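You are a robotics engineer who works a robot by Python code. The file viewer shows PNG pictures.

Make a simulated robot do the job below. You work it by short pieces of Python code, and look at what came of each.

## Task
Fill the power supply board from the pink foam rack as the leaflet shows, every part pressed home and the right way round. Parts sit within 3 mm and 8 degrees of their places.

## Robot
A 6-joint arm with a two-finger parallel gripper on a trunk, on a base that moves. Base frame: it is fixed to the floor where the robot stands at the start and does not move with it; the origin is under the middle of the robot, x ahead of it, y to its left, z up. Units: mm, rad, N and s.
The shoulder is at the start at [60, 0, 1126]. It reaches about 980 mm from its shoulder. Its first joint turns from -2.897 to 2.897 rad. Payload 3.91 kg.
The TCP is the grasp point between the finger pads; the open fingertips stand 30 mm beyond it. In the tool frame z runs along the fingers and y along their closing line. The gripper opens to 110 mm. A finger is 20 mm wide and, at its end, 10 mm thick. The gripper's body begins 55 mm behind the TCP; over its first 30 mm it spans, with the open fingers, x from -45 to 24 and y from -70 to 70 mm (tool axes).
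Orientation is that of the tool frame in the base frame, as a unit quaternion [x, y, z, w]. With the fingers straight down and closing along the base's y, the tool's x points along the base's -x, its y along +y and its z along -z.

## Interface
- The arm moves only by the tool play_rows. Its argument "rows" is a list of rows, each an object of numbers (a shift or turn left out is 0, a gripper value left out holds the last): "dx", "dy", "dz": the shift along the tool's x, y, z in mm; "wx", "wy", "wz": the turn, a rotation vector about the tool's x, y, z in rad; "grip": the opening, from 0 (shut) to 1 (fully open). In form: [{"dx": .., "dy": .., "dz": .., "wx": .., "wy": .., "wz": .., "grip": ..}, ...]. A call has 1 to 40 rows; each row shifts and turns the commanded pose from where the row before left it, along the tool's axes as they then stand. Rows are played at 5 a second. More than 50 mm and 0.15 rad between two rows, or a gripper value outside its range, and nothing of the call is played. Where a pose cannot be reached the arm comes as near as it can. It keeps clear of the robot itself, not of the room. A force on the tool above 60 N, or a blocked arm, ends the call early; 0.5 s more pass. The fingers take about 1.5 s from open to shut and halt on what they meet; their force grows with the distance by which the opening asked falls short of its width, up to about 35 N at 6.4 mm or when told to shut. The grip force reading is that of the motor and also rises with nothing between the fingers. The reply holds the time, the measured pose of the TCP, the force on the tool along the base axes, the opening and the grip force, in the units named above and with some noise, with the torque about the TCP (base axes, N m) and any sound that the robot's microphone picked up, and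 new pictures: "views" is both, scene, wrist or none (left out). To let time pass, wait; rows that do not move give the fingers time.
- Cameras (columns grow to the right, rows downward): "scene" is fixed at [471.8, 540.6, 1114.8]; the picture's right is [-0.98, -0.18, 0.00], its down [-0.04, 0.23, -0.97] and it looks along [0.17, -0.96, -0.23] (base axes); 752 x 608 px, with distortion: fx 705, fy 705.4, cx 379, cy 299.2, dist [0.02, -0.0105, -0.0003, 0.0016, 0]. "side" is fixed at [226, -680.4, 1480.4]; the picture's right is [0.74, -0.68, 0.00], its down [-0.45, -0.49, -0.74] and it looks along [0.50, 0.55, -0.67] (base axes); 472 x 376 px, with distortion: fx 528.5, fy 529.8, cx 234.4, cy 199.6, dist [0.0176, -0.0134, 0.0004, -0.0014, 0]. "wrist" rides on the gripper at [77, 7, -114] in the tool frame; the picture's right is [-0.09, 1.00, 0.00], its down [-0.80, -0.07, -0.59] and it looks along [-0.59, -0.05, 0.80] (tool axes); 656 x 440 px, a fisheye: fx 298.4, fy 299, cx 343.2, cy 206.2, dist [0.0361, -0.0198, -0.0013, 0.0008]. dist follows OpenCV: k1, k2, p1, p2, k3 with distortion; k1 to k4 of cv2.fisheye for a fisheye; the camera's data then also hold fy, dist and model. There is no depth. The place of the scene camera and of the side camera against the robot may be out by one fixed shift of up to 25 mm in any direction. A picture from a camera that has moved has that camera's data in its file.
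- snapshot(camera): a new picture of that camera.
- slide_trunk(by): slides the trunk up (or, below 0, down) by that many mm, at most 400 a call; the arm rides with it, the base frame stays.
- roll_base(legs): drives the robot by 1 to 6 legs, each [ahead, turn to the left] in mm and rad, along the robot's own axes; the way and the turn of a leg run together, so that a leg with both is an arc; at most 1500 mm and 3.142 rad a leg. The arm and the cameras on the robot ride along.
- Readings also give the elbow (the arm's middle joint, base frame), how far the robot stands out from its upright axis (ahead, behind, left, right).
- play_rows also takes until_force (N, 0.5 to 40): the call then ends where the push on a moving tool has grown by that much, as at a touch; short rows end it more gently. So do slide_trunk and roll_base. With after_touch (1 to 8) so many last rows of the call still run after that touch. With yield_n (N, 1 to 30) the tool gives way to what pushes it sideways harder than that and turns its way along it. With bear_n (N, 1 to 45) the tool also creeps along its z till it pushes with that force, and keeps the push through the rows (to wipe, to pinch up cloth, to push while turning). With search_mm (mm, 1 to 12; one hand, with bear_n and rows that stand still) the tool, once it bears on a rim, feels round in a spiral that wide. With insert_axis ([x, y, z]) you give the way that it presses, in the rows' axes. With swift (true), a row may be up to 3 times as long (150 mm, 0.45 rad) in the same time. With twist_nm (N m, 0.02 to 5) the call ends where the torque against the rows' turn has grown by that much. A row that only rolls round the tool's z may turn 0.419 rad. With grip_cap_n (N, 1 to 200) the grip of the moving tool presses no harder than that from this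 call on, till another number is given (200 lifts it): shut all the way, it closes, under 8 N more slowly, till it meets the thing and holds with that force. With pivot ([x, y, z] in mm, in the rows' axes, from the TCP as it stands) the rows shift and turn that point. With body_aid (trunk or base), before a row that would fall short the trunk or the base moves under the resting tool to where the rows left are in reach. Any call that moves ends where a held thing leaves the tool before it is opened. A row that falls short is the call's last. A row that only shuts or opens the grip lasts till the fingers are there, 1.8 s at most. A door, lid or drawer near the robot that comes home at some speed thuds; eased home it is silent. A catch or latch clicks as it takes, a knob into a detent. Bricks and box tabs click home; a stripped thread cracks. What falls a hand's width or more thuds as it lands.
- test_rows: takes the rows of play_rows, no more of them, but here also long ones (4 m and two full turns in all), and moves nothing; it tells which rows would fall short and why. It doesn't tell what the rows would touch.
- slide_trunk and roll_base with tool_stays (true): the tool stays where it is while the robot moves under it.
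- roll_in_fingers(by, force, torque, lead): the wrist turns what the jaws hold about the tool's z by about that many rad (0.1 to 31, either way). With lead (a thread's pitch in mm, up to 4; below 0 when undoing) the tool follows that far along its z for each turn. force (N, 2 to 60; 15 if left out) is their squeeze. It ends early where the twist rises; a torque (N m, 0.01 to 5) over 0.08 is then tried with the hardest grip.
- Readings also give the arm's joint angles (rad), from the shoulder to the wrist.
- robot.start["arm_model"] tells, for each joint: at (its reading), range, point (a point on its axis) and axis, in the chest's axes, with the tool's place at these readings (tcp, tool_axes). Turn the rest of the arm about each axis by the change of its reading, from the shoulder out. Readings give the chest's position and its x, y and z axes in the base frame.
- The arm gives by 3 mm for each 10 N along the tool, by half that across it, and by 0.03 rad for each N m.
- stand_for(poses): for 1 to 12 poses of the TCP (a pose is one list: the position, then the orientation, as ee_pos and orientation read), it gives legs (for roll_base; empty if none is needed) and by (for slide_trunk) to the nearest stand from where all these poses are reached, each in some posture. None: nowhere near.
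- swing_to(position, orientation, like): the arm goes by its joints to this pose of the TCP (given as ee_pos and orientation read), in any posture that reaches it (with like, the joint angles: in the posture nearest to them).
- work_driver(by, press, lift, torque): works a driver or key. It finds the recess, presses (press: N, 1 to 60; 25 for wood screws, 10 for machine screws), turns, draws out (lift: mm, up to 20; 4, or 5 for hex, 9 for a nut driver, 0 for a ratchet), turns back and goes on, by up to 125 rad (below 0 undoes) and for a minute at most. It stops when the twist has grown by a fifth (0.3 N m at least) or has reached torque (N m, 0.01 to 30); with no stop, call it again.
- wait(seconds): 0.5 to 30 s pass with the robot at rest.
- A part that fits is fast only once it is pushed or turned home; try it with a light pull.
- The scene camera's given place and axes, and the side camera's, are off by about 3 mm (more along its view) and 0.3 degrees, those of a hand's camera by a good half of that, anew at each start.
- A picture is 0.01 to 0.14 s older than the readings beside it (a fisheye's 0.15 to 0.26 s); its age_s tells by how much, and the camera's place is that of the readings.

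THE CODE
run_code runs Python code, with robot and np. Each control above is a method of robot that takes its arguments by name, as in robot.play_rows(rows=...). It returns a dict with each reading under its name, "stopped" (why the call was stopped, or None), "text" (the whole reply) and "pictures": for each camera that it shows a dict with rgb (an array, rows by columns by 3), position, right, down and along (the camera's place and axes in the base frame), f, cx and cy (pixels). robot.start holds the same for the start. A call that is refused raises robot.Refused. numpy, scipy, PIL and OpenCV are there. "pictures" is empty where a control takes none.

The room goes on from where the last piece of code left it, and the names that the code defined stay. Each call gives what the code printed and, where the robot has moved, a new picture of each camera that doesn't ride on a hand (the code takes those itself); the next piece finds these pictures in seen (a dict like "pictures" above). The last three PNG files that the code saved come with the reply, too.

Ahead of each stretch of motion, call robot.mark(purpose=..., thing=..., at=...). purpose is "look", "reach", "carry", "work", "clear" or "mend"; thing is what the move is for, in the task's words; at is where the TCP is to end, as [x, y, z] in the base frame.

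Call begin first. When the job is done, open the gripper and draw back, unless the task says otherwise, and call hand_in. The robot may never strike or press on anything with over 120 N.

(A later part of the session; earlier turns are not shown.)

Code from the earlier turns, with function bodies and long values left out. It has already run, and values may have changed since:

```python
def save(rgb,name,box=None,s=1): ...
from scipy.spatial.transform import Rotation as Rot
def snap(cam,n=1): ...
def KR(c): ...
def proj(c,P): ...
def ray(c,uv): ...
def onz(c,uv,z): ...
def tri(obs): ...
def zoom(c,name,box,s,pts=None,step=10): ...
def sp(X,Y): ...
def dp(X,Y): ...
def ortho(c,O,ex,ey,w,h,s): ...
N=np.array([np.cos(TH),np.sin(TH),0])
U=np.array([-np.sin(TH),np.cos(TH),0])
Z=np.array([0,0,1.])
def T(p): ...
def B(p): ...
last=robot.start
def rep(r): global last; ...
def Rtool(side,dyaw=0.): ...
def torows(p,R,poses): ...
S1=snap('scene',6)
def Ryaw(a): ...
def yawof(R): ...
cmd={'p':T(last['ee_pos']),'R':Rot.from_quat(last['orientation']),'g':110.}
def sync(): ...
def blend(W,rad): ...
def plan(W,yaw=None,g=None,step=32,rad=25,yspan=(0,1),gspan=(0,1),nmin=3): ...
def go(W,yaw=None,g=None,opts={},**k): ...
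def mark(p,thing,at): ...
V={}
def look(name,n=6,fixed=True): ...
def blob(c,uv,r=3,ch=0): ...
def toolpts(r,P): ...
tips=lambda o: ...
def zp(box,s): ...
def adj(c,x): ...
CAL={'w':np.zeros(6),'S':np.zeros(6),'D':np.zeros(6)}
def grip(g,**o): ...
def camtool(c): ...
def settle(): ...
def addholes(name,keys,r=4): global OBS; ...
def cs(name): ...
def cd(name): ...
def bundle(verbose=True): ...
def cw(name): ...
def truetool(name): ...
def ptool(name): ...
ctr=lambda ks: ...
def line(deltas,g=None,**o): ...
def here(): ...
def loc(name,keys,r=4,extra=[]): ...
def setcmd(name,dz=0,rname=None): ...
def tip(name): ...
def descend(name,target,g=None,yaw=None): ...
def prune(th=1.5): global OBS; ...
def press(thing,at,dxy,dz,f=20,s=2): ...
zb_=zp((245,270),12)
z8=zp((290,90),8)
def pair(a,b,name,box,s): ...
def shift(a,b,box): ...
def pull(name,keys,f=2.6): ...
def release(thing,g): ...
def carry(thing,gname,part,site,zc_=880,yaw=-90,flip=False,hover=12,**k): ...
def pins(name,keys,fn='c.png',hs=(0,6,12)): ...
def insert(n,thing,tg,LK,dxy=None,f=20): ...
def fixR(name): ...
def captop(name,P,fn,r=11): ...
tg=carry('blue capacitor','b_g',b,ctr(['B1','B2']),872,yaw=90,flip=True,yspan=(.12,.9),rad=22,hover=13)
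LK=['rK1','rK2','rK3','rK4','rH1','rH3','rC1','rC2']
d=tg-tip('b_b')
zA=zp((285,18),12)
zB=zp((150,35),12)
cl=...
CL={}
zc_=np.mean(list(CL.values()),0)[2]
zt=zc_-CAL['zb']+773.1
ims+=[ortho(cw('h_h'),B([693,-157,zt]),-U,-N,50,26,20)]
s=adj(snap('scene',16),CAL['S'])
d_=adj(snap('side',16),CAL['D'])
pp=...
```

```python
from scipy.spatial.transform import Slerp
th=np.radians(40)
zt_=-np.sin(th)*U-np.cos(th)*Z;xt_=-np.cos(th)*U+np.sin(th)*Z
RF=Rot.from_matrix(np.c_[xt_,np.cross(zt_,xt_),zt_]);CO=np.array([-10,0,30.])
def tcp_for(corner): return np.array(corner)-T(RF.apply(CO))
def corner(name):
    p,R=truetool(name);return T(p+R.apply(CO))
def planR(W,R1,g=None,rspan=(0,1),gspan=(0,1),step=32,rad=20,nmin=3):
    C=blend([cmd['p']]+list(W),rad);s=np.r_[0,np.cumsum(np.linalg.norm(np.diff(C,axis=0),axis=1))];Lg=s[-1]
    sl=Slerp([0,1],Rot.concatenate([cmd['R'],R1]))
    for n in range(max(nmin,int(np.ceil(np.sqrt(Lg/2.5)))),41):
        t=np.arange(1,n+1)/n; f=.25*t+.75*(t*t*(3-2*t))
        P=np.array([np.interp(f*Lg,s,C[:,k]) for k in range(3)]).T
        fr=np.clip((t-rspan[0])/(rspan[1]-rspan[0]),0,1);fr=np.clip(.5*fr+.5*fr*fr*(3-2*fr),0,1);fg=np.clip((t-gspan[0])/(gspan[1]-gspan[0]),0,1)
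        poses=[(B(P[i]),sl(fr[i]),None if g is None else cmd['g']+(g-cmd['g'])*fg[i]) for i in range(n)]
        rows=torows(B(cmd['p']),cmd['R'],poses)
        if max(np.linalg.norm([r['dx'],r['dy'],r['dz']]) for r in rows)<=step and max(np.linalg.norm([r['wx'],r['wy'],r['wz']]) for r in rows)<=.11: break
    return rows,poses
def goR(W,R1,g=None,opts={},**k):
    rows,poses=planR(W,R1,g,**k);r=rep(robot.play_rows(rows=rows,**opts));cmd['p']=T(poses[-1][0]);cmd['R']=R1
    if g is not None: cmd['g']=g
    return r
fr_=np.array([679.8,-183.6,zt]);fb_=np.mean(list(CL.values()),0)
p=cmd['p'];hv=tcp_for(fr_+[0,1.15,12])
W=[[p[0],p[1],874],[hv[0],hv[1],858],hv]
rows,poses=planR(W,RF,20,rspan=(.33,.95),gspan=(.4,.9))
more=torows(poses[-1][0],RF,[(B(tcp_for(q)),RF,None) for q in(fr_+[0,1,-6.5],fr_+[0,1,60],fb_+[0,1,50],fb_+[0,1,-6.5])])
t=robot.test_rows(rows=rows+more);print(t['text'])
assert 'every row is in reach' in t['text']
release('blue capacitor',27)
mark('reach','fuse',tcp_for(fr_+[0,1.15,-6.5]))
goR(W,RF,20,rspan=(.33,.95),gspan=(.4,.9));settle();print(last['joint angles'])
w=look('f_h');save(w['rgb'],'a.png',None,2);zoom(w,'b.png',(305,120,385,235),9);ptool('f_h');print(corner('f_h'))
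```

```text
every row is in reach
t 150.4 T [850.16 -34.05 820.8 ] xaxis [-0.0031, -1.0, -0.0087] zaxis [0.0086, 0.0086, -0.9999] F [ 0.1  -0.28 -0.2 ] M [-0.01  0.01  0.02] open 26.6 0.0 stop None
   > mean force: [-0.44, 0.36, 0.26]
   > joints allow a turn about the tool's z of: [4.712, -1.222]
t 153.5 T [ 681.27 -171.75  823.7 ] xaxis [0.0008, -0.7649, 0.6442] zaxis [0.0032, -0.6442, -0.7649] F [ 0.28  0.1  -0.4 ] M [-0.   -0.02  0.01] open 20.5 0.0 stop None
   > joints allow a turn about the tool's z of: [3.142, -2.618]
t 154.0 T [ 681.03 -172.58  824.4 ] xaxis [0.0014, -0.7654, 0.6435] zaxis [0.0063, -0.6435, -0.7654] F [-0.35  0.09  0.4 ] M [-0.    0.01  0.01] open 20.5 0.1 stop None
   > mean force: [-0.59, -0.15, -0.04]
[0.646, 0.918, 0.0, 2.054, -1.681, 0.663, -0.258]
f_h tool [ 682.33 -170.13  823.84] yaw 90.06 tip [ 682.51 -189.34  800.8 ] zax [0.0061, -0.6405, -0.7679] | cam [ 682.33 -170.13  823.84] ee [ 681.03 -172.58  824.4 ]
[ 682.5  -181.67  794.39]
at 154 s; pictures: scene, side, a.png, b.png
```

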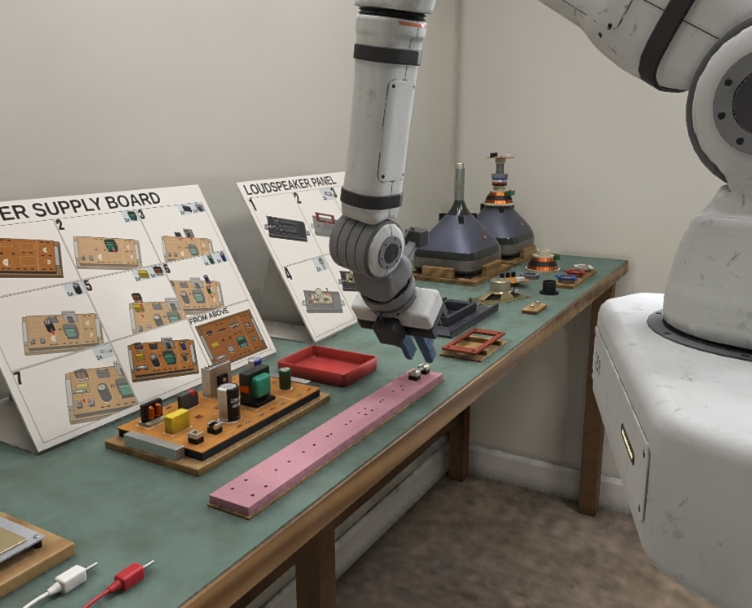

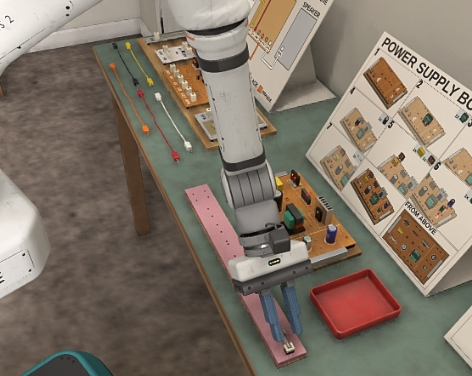

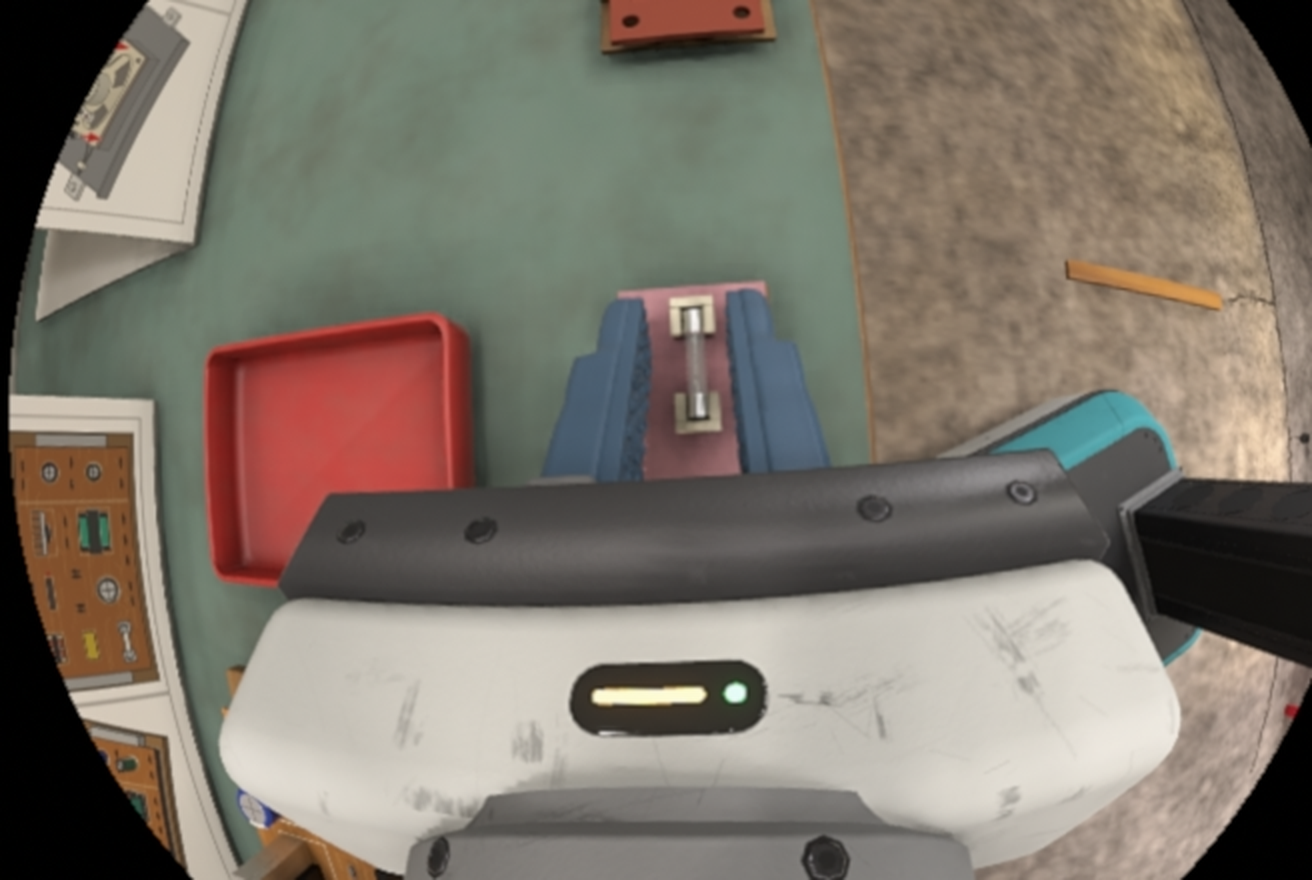

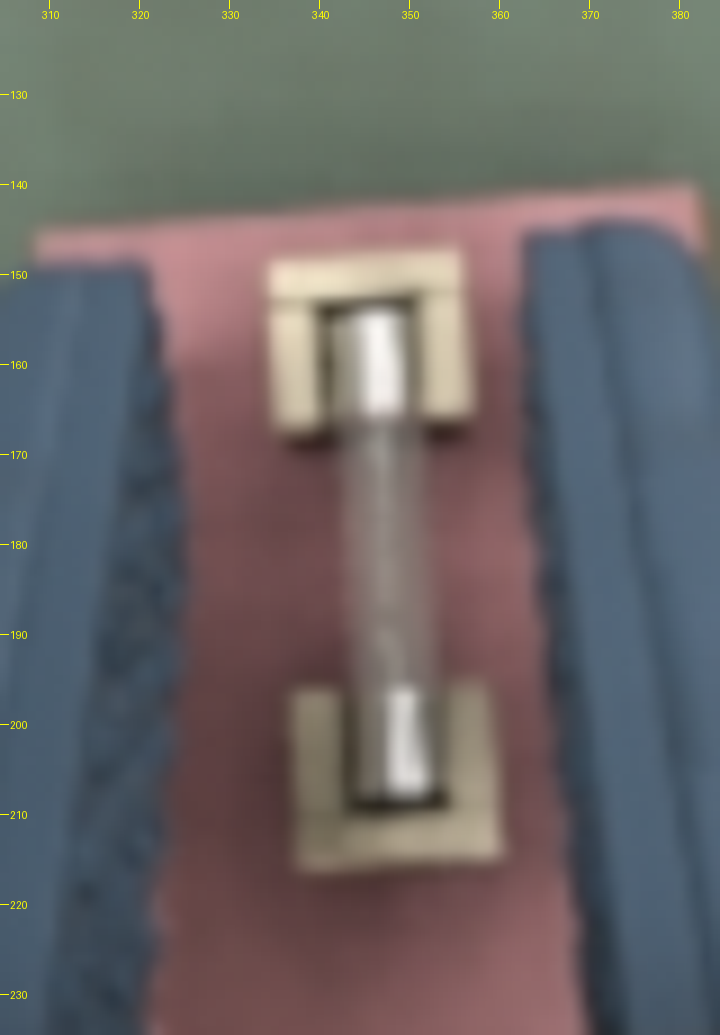

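```python
zf=zp((305,120),9);c=cw('f_h')
uvs=[(267,261),(461,246),(274,435),(475,421),(289,689),(489,680),(297,873),(504,859)]
Q=np.array([T(onz(c,zf(*uv),zt)) for uv in uvs]);print(Q,Q.mean(0))
F=np.array([T(onz(c,zf(*uv),zt+1)) for uv in[(373,311),(400,797)]]);print('fuse',F,F.mean(0))
print('rack end',[T(onz(c,zf(*uv),773.1)) for uv in[(34,232),(699,185)]])
for a,b_ in zip(uvs,[(523,1136),(383,1143),(516,1044),(378,1053),(503,893),(357,901),(497,788),(346,795)]): print(T(tri([(c,zf(*a)),(cw('h_h'),z8(*b_))])[0]))
p,R=truetool('f_h');o=last['opening']/2+1
fp=np.array([[sx*10,sy*(o+t),30] for sx in(-1,1) for sy in(-1,1) for t in(0,9)])
zoom(cs('f_h'),'c.png',(392,335,448,390),16,pts=proj(cs('f_h'),p+R.apply(fp)))
zoom(cd('f_h'),'a.png',(258,310,315,365),14,pts=proj(cd('f_h'),p+R.apply(fp)))
```

```text
[[ 688.41 -202.53  784.14]
 [ 675.12 -202.56  784.14]
 [ 688.63 -190.37  784.14]
 [ 675.01 -190.35  784.14]
 [ 688.64 -173.09  784.14]
 [ 675.26 -172.79  784.14]
 [ 688.85 -160.79  784.14]
 [ 675.04 -160.84  784.14]] [ 681.87 -181.66  784.14]
fuse [[ 681.36 -198.21  785.14]
 [ 681.64 -165.34  785.14]] [ 681.5  -181.77  785.14]
rack end [array([ 706.26, -209.12,  773.1 ]), array([ 657.54, -208.9 ,  773.1 ])]
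[ 687.36 -201.29  788.31]
[ 674.02 -201.38  787.91]
[ 687.47 -189.3   788.91]
[ 674.32 -189.34  788.72]
[ 687.48 -172.56  787.97]
[ 674.32 -172.27  787.97]
[ 687.66 -160.51  789.2 ]
[ 674.33 -160.6   788.32]
at 154 s; pictures: c.png, a.png
```

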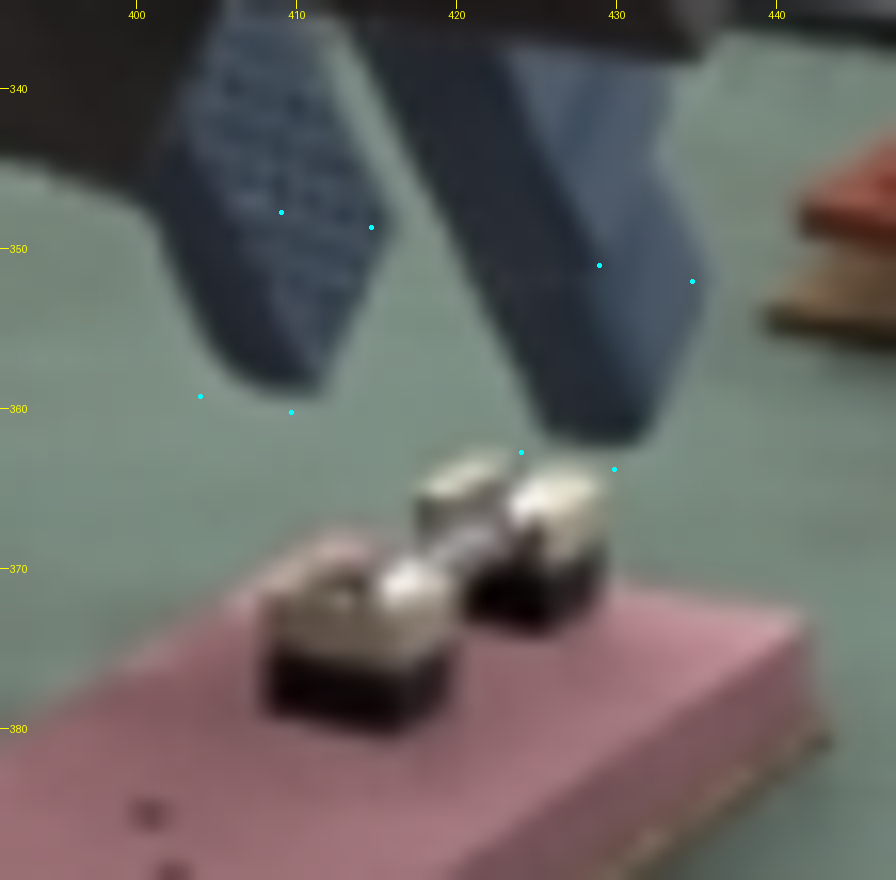

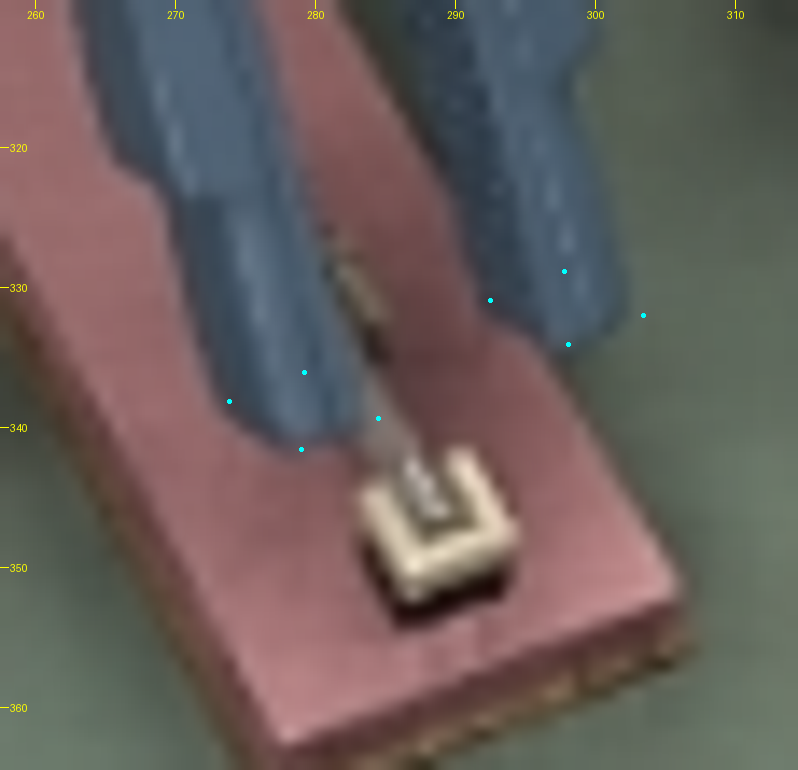

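```python
line([[-.4,.55,-3],[-.35,.52,-5],[0,0,-5],[0,0,-2.8],[0,0,-1],[0,0,0]],g=17,until_force=4)
w=look('f_l');zoom(w,'b.png',(305,120,385,235),9);ptool('f_l');print(corner('f_l'))
zoom(cs('f_l'),'c.png',(392,335,448,390),14)
```

```text
t 155.5 T [ 679.54 -172.57  807.3 ] xaxis [0.0018, -0.7644, 0.6447] zaxis [0.0052, -0.6447, -0.7644] F [-0.09 -0.03  0.1 ] M [ 0.02  0.03 -0.01] open 17.7 0.1 stop None
   > joints allow a turn about the tool's z of: [3.142, -2.793]
f_l tool [ 679.41 -170.8   807.52] yaw 90.06 tip [ 679.58 -189.99  784.46] zax [0.0059, -0.6397, -0.7686] | cam [ 679.41 -170.8   807.52] ee [ 679.54 -172.57  807.3 ]
[ 679.58 -182.3   778.07]
at 156 s; pictures: scene, side, b.png, c.png
```

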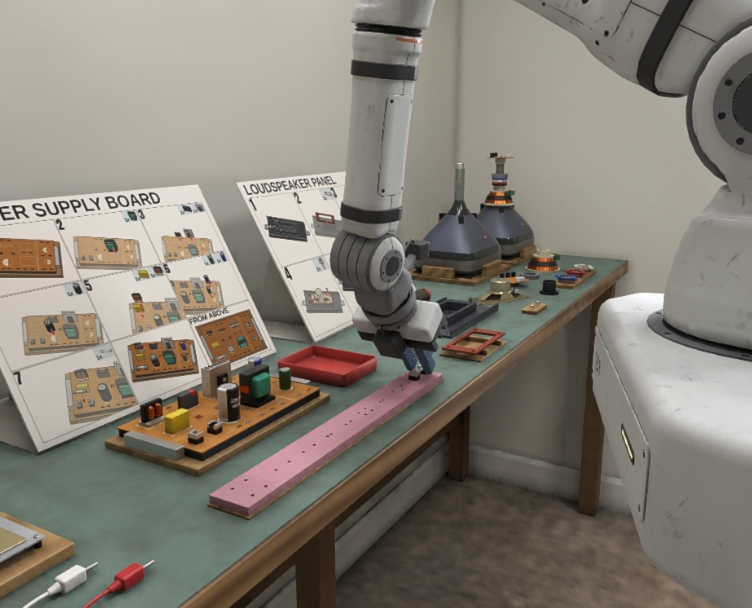

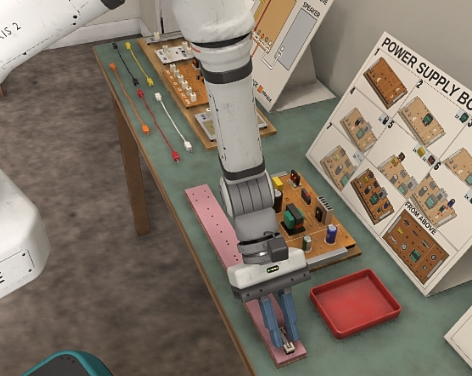

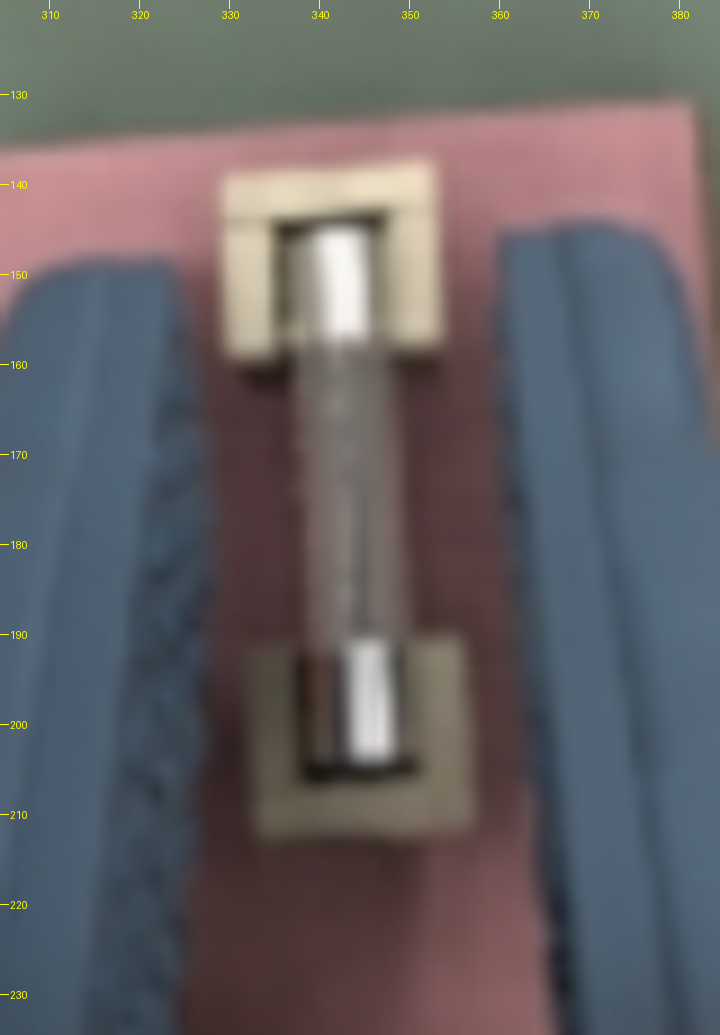

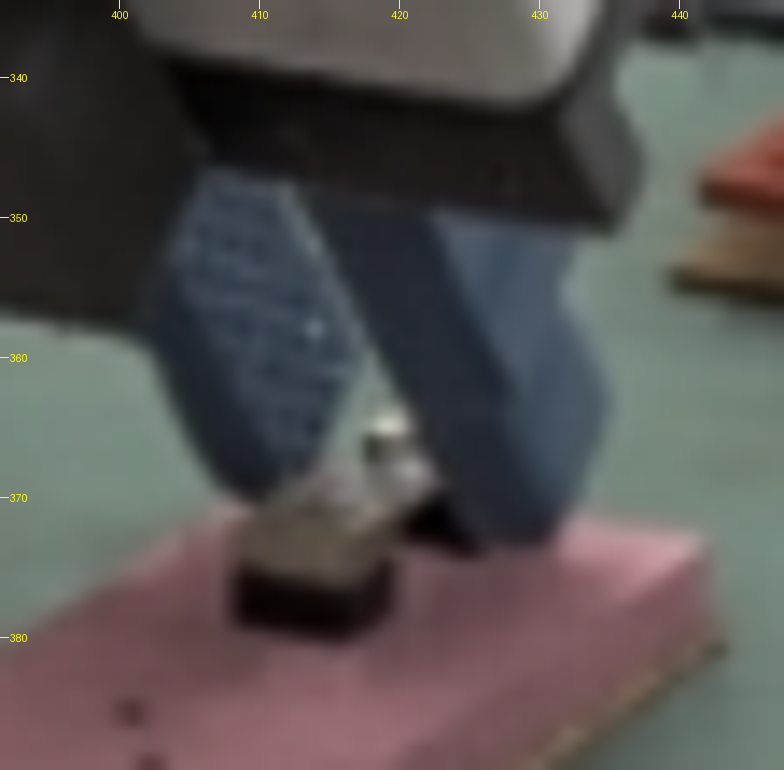

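```python
c=cw('f_l')
uvl=[(221,174),(436,157),(225,363),(446,349),(243,645),(467,633),(255,841),(479,829)]
Q=np.array([T(onz(c,zf(*uv),zt)) for uv in uvl]);print(Q,Q.mean(0));d=corner('f_l')-Q.mean(0);print(d)
assert abs(d[0])<1 and abs(d[1]-1.1)<1.3
grip(0,grip_cap_n=25)
w=look('f_g');zoom(w,'b.png',(305,120,385,235),9);ptool('f_g');print(corner('f_g'))
zoom(cs('f_g'),'c.png',(392,335,448,390),14)
```

```text
[[ 686.81 -204.73  784.14]
 [ 673.33 -204.75  784.14]
 [ 687.22 -192.58  784.14]
 [ 673.55 -192.43  784.14]
 [ 687.11 -175.    784.14]
 [ 673.44 -174.79  784.14]
 [ 687.09 -163.04  784.14]
 [ 673.49 -162.89  784.14]] [ 680.26 -183.77  784.14]
[-0.68  1.47 -6.08]
t 156.8 T [ 679.86 -172.57  807.1 ] xaxis [0.0024, -0.7651, 0.6439] zaxis [0.0037, -0.6438, -0.7651] F [-0.11 -1.2   0.5 ] M [-0.01  0.03  0.  ] open 5.3 21.4 stop None
   > mean force: [0.12, 0.06, 0.25]
   > joints allow a turn about the tool's z of: [3.142, -2.793]
f_g tool [ 679.77 -170.81  807.22] yaw 90.06 tip [ 679.93 -190.01  784.17] zax [0.0054, -0.64, -0.7684] | cam [ 679.77 -170.81  807.22] ee [ 679.86 -172.57  807.1 ]
[ 679.92 -182.32  777.77]
at 157 s; pictures: scene, side, b.png, c.png
```

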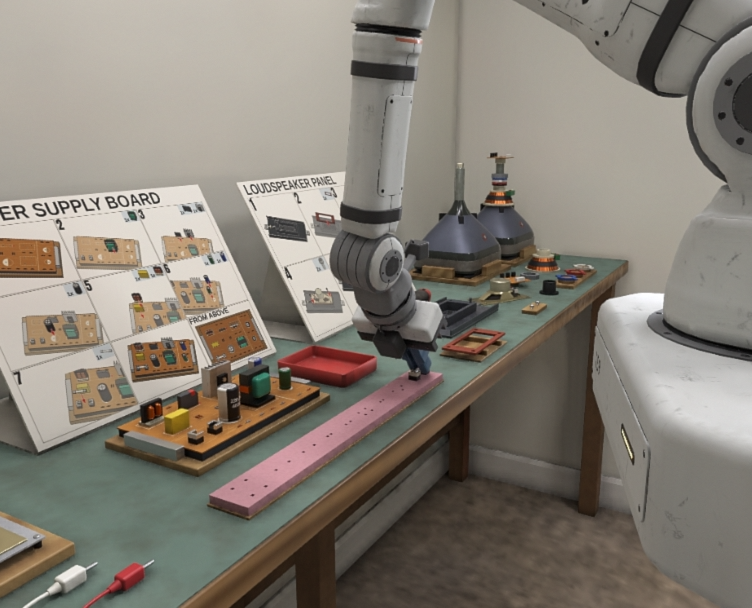

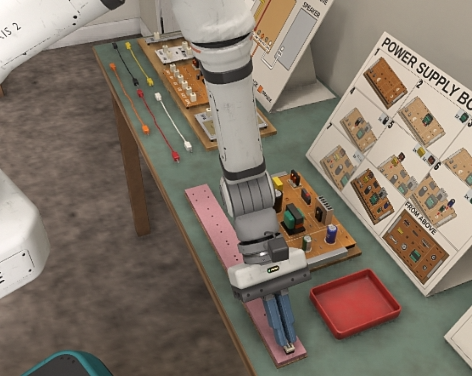

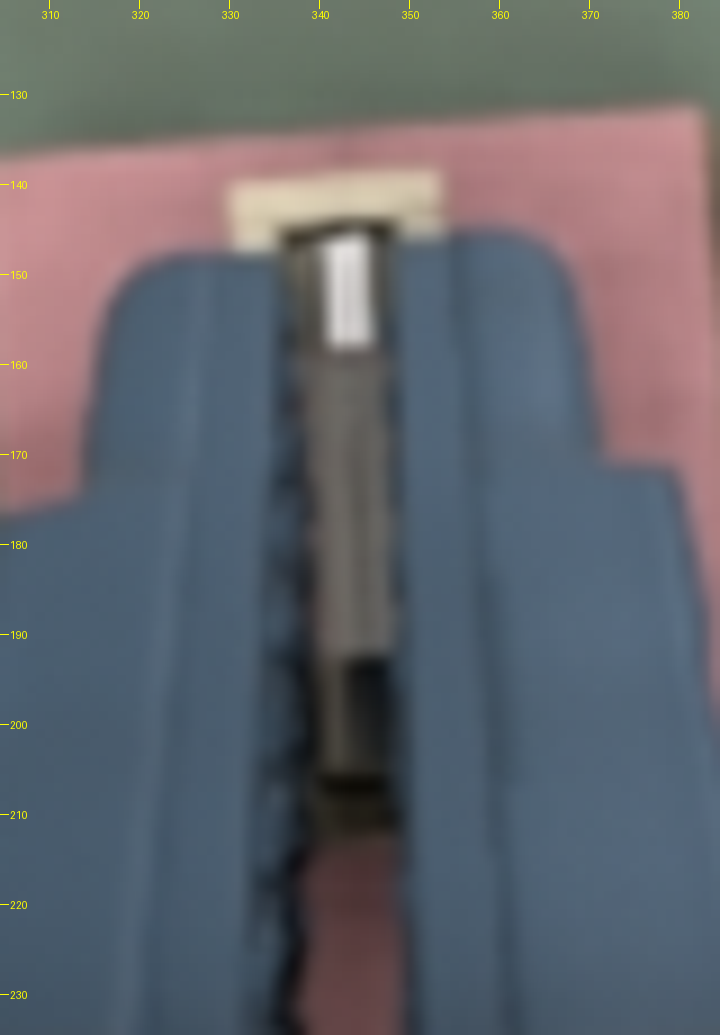

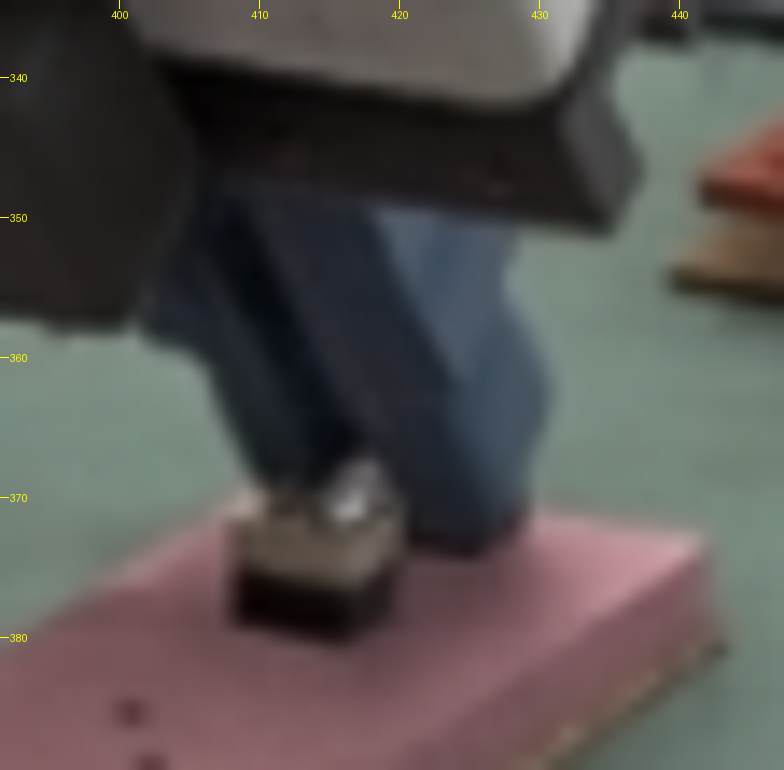

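```python
c=cw('f_g');F=np.array([T(onz(c,zf(*uv),zt+1)) for uv in[(345,237),(355,773)]]);print('fuse',F,F.mean(0),corner('f_g')-F.mean(0))
cg=np.array([679.9,-182.5,777.7]);cmd['p']=tcp_for(cg)
ch=fb_+[0,1.2,-6.4]
mark('carry','fuse',tcp_for(ch))
goR([tcp_for([cg[0],cg[1],842]),tcp_for([ch[0],ch[1],850]),tcp_for(ch+[0,0,14])],RF,rad=24);settle();print(last['joint angles'])
w=look('f_b');save(w['rgb'],'a.png',None,2);zoom(w,'b.png',(305,120,385,235),9);ptool('f_b');print(corner('f_b'))
zoom(cs('f_b'),'c.png',(170,390,240,450),14)
```

```text
fuse [[ 679.6  -199.68  785.14]
 [ 681.05 -166.69  785.14]] [ 680.32 -183.19  785.14] [-0.4   0.87 -7.37]
t 161.1 T [783.56 147.32 831.7 ] xaxis [0.0018, -0.7644, 0.6447] zaxis [0.0052, -0.6447, -0.7644] F [-0.75 -0.27 -0.2 ] M [-0.01 -0.   -0.01] open 5.3 22.3 stop None
   > joints allow a turn about the tool's z of: [3.491, -2.443]
t 161.6 T [783.5  147.19 831.6 ] xaxis [0.0018, -0.7644, 0.6447] zaxis [0.0052, -0.6447, -0.7644] F [ 0.46  0.8  -0.3 ] M [-0.01 -0.01 -0.01] open 5.3 21.7 stop None
   > mean force: [0.26, 0.03, -0.04]
[-0.003, 1.018, 0.0, 1.674, -0.859, 0.932, -0.534]
f_b tool [784.61 147.75 831.02] yaw 90.03 tip [784.71 128.54 807.98] zax [0.0031, -0.6405, -0.7679] | cam [784.61 147.75 831.02] ee [783.5  147.19 831.6 ]
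[784.7  136.22 801.58]
at 162 s; pictures: scene, side, a.png, b.png, c.png
```

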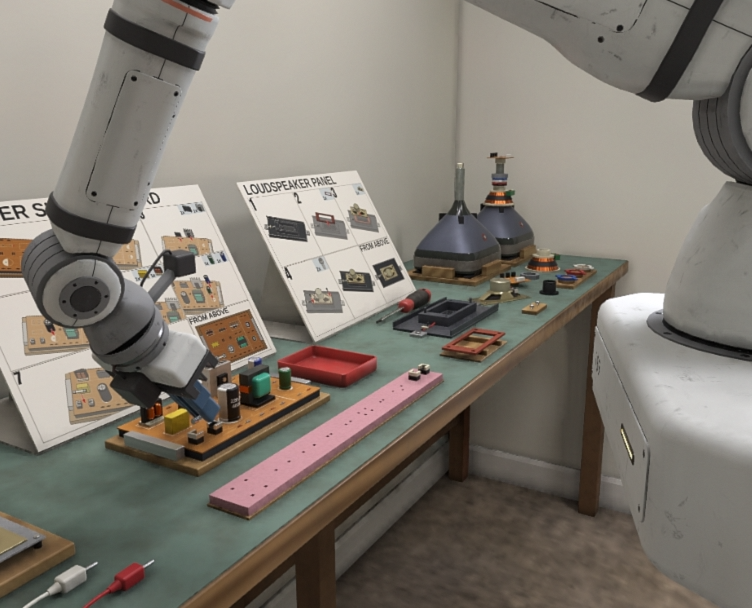

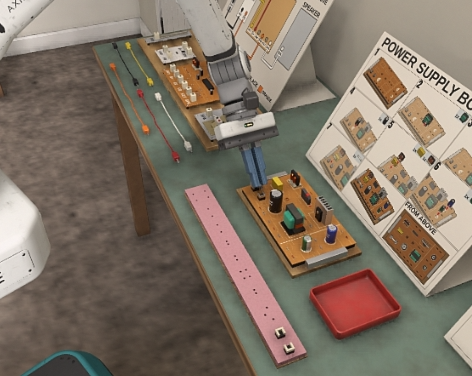

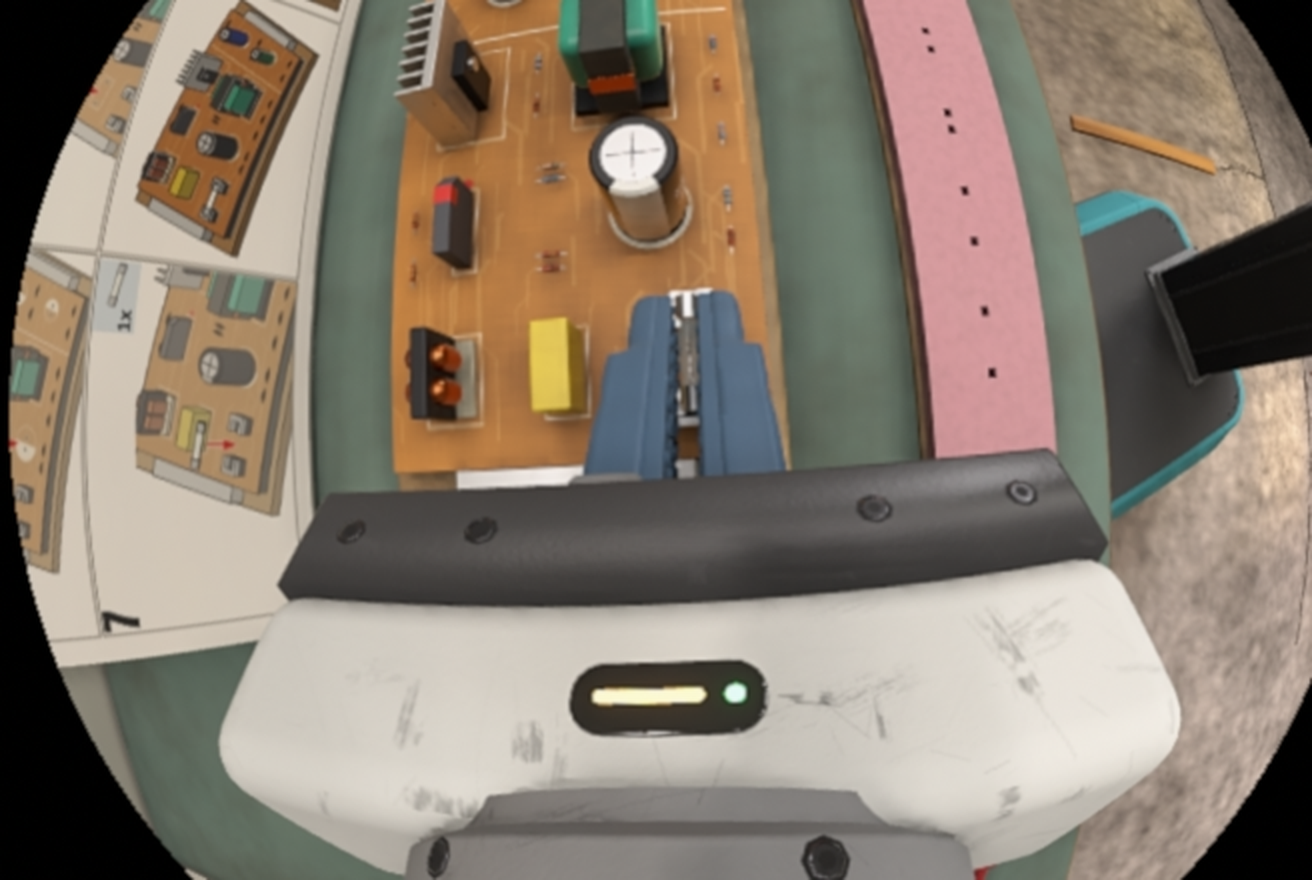

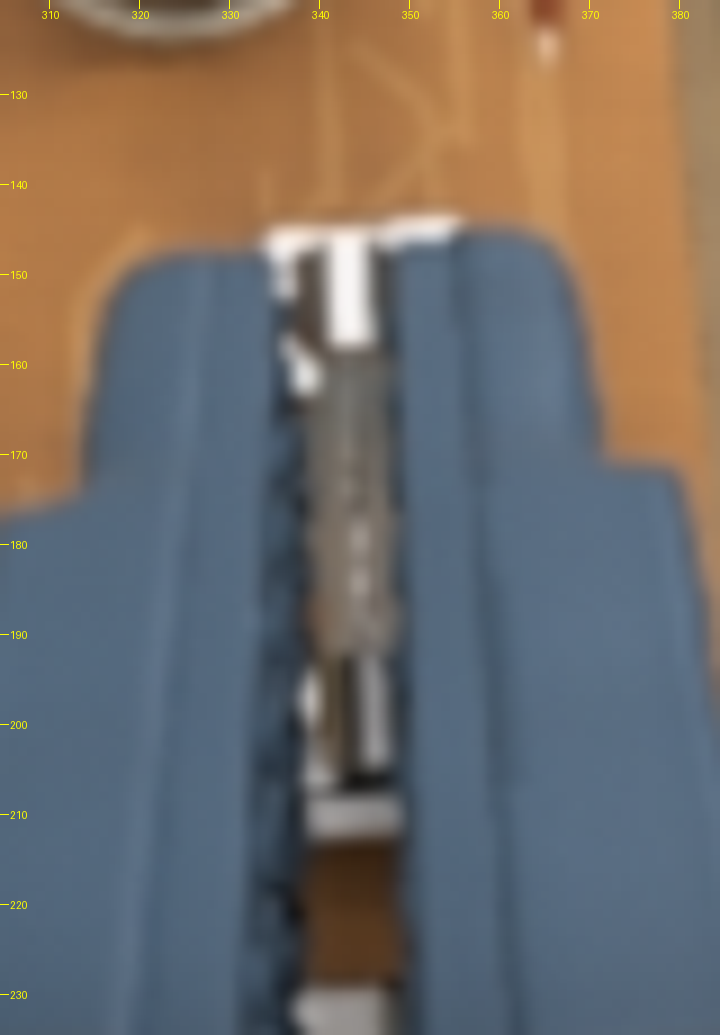

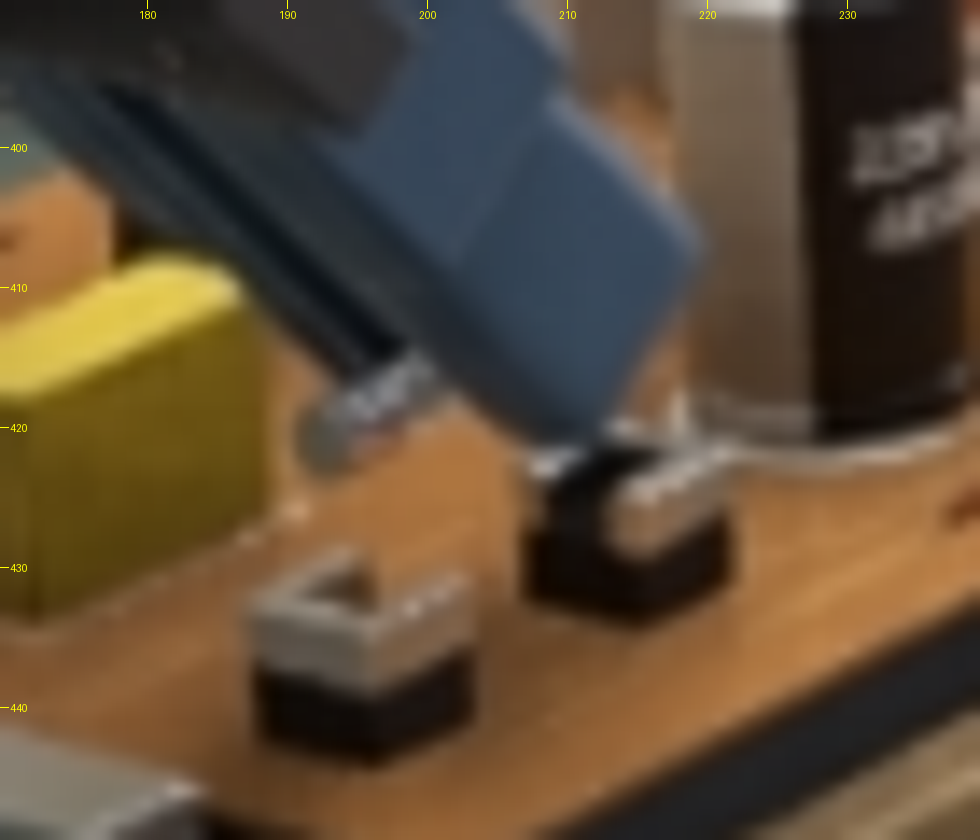

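```python
loc('f_b',['rC1','rC2','rR1','rR2'],4)
c=cw('f_b');Q=np.array([T(onz(c,zf(*uv),zc_)) for uv in[(265,231),(461,215),(355,838)]]);print(Q)
cc=np.array([Q[:2,0].mean(),(Q[:2,1].mean()+Q[2,1])/2,zc_]);db=corner('f_b')-cc;print(cc,db)
F=np.array([T(onz(c,zf(*uv),corner('f_b')[2]+7.4)) for uv in[(350,349),(355,655)]]);print('fuse mid',F.mean(0))
c=cw('f_g');Q=np.array([T(onz(c,zf(*uv),zt)) for uv in[(227,181),(442,168),(355,838)]]);print(Q)
cc0=np.array([Q[:2,0].mean(),(Q[:2,1].mean()+Q[2,1])/2,zt]);dg=corner('f_g')-cc0;print(cc0,dg)
F=np.array([T(onz(c,zf(*uv),corner('f_g')[2]+7.4)) for uv in[(350,349),(355,655)]]);print('fuse mid',F.mean(0))
print('move',dg-db)
e=zp((170,390),14)(325,446)
for z in(805.5,806,806.5,807): print(T(onz(cs('f_b'),e,z)))
```

```text
res px 0.12
f_b tool [784.49 147.46 830.85] yaw 89.96 tip [784.56 128.23 807.82] zax [0.0022, -0.6408, -0.7677] | cam [784.61 147.75 831.02] ee [783.5  147.19 831.6 ]
[[790.19 113.65 793.91]
 [776.93 113.6  793.91]
 [786.8  154.81 793.91]]
[783.56 134.22 793.91] [1.   1.69 7.5 ]
fuse mid [784.82 135.05 808.81]
[[ 686.77 -204.18  784.14]
 [ 673.34 -203.94  784.14]
 [ 681.35 -162.84  784.14]]
[ 680.06 -183.45  784.14] [-0.14  1.13 -6.37]
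fuse mid [ 680.17 -183.19  785.17]
move [ -1.14  -0.57 -13.88]
[787.06 147.98 805.5 ]
[786.19 148.83 806.  ]
[785.32 149.68 806.5 ]
[784.46 150.53 807.  ]
at 162 s; pictures: none, as the robot has not moved
```

```python
line([[-.7,-.45,-2.5],[-.45,-.3,-3],[0,0,-1.5],[0,0,0],[0,0,0]],until_force=4)
w=look('f_c');zoom(w,'b.png',(305,120,385,235),9);loc('f_c',['rC1','rC2','rR1','rR2'],4);print(corner('f_c'),corner('f_c')-cc)
zoom(cs('f_c'),'c.png',(170,390,240,450),12)
```

```text
t 162.7 T [782.43 145.12 821.2 ] xaxis [0.0024, -0.7651, 0.6439] zaxis [0.0037, -0.6438, -0.7651] F [ 1.24 -0.52 -0.1 ] M [-0.   -0.02  0.02] open 5.3 21.2 stop None
   > mean force: [0.02, 0.43, 0.36]
   > joints allow a turn about the tool's z of: [3.491, -2.443]
   res px 0.19
f_c tool [782.74 146.54 823.12] yaw 89.94 tip [782.86 127.3  800.11] zax [0.0038, -0.6415, -0.7671] | cam [782.8  146.77 823.24] ee [782.43 145.12 821.2 ]
[782.87 134.97 793.69] [-0.7   0.75 -0.21]
at 163 s; pictures: scene, side, b.png, c.png
```

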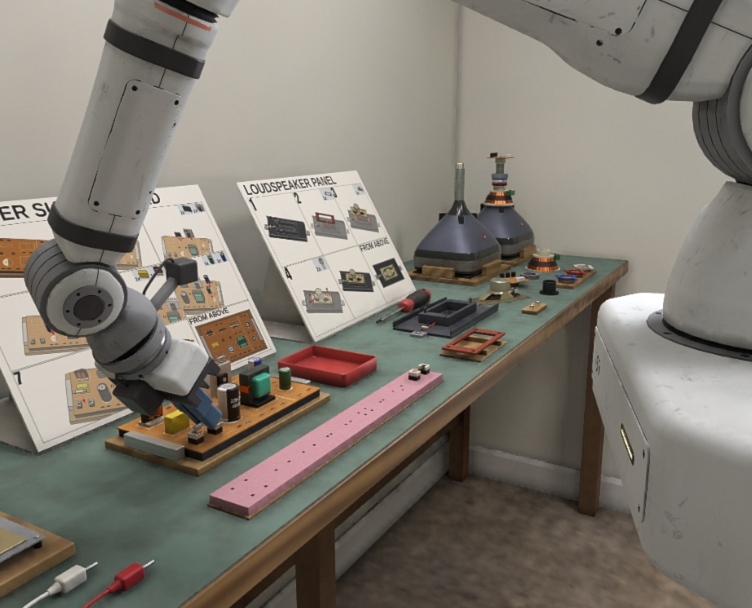

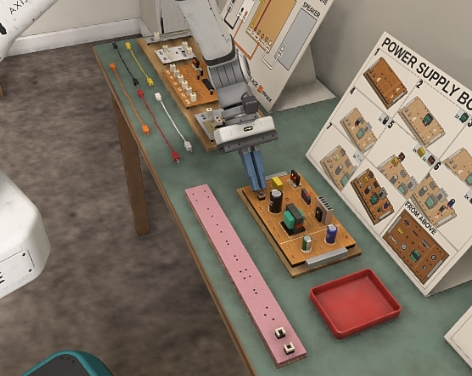

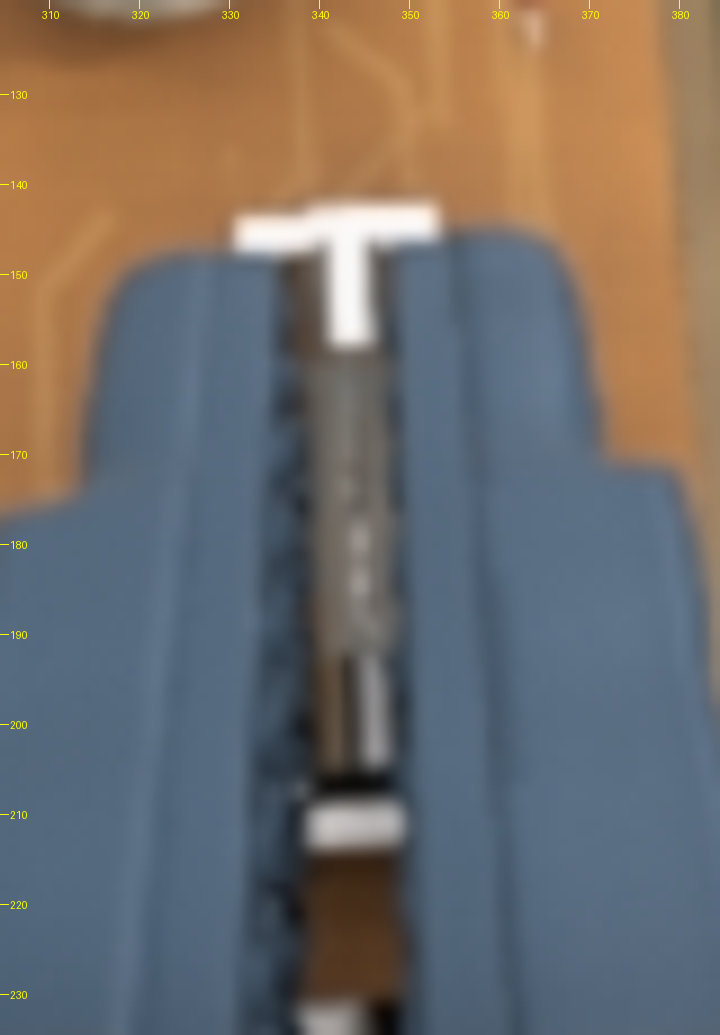

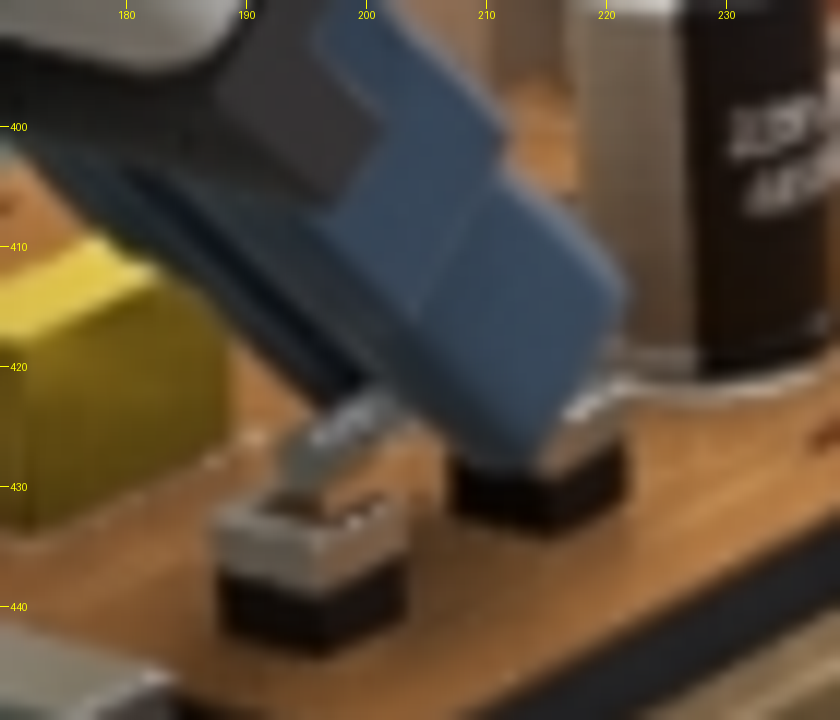

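```python
mark('work','fuse',tcp_for(ch))
line([[.45,.2,-.8]])
ax=[float(v) for v in RF.inv().apply([0,0,-1])];print(ax)
r=rep(robot.play_rows(rows=[{'dz':0}]*3,bear_n=16,search_mm=1.5,insert_axis=ax))
w=look('f_p');pair(V['f_g']['w'],w,'b.png',(310,125,375,225),9);loc('f_p',['rC1','rC2','rR1','rR2'],4);print(corner('f_p'),corner('f_p')-cc)
zoom(cs('f_p'),'c.png',(170,390,240,450),12)
```

```text
t 163.2 T [782.52 145.15 821.3 ] xaxis [0.0018, -0.7644, 0.6447] zaxis [0.0052, -0.6447, -0.7644] F [-0.53 -0.29 -0.3 ] M [0.01 0.01 0.02] open 5.3 21.8 stop None
   > joints allow a turn about the tool's z of: [3.491, -2.443]
[-0.6427876096865394, 5.551115123125783e-17, 0.7660444431189781]
t 166.5 T [783.27 146.05 814.6 ] xaxis [-0.0016, -0.7467, 0.6651] zaxis [0.0009, -0.6651, -0.7467] F [-0.1   0.28  1.3 ] M [-0.05 -0.02 -0.02] open 5.3 21.3 stop stopped in row 3: it sank and bears again, or is held from two sides; the commanded pose is now the measured one
   > mean force: [-0.11, 0.12, 7.3]
   > joints allow a turn about the tool's z of: [3.491, -2.443]
   > the tool went since the first touch: [0.2, 0.6, -3.6]
   > heard: snap
   > stopped in row 3: it sank and bears again, or is held from two sides; the commanded pose is now the measured one
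   res px 0.16
f_p tool [782.81 147.32 814.6 ] yaw 89.68 tip [782.93 127.35 792.21] zax [0.0039, -0.6654, -0.7464] | cam [781.9  148.34 814.45] ee [783.27 146.05 814.6 ]
[782.97 134.82 785.56] [-0.59  0.6  -8.35]
at 167 s; pictures: scene, side, b.png, c.png
```

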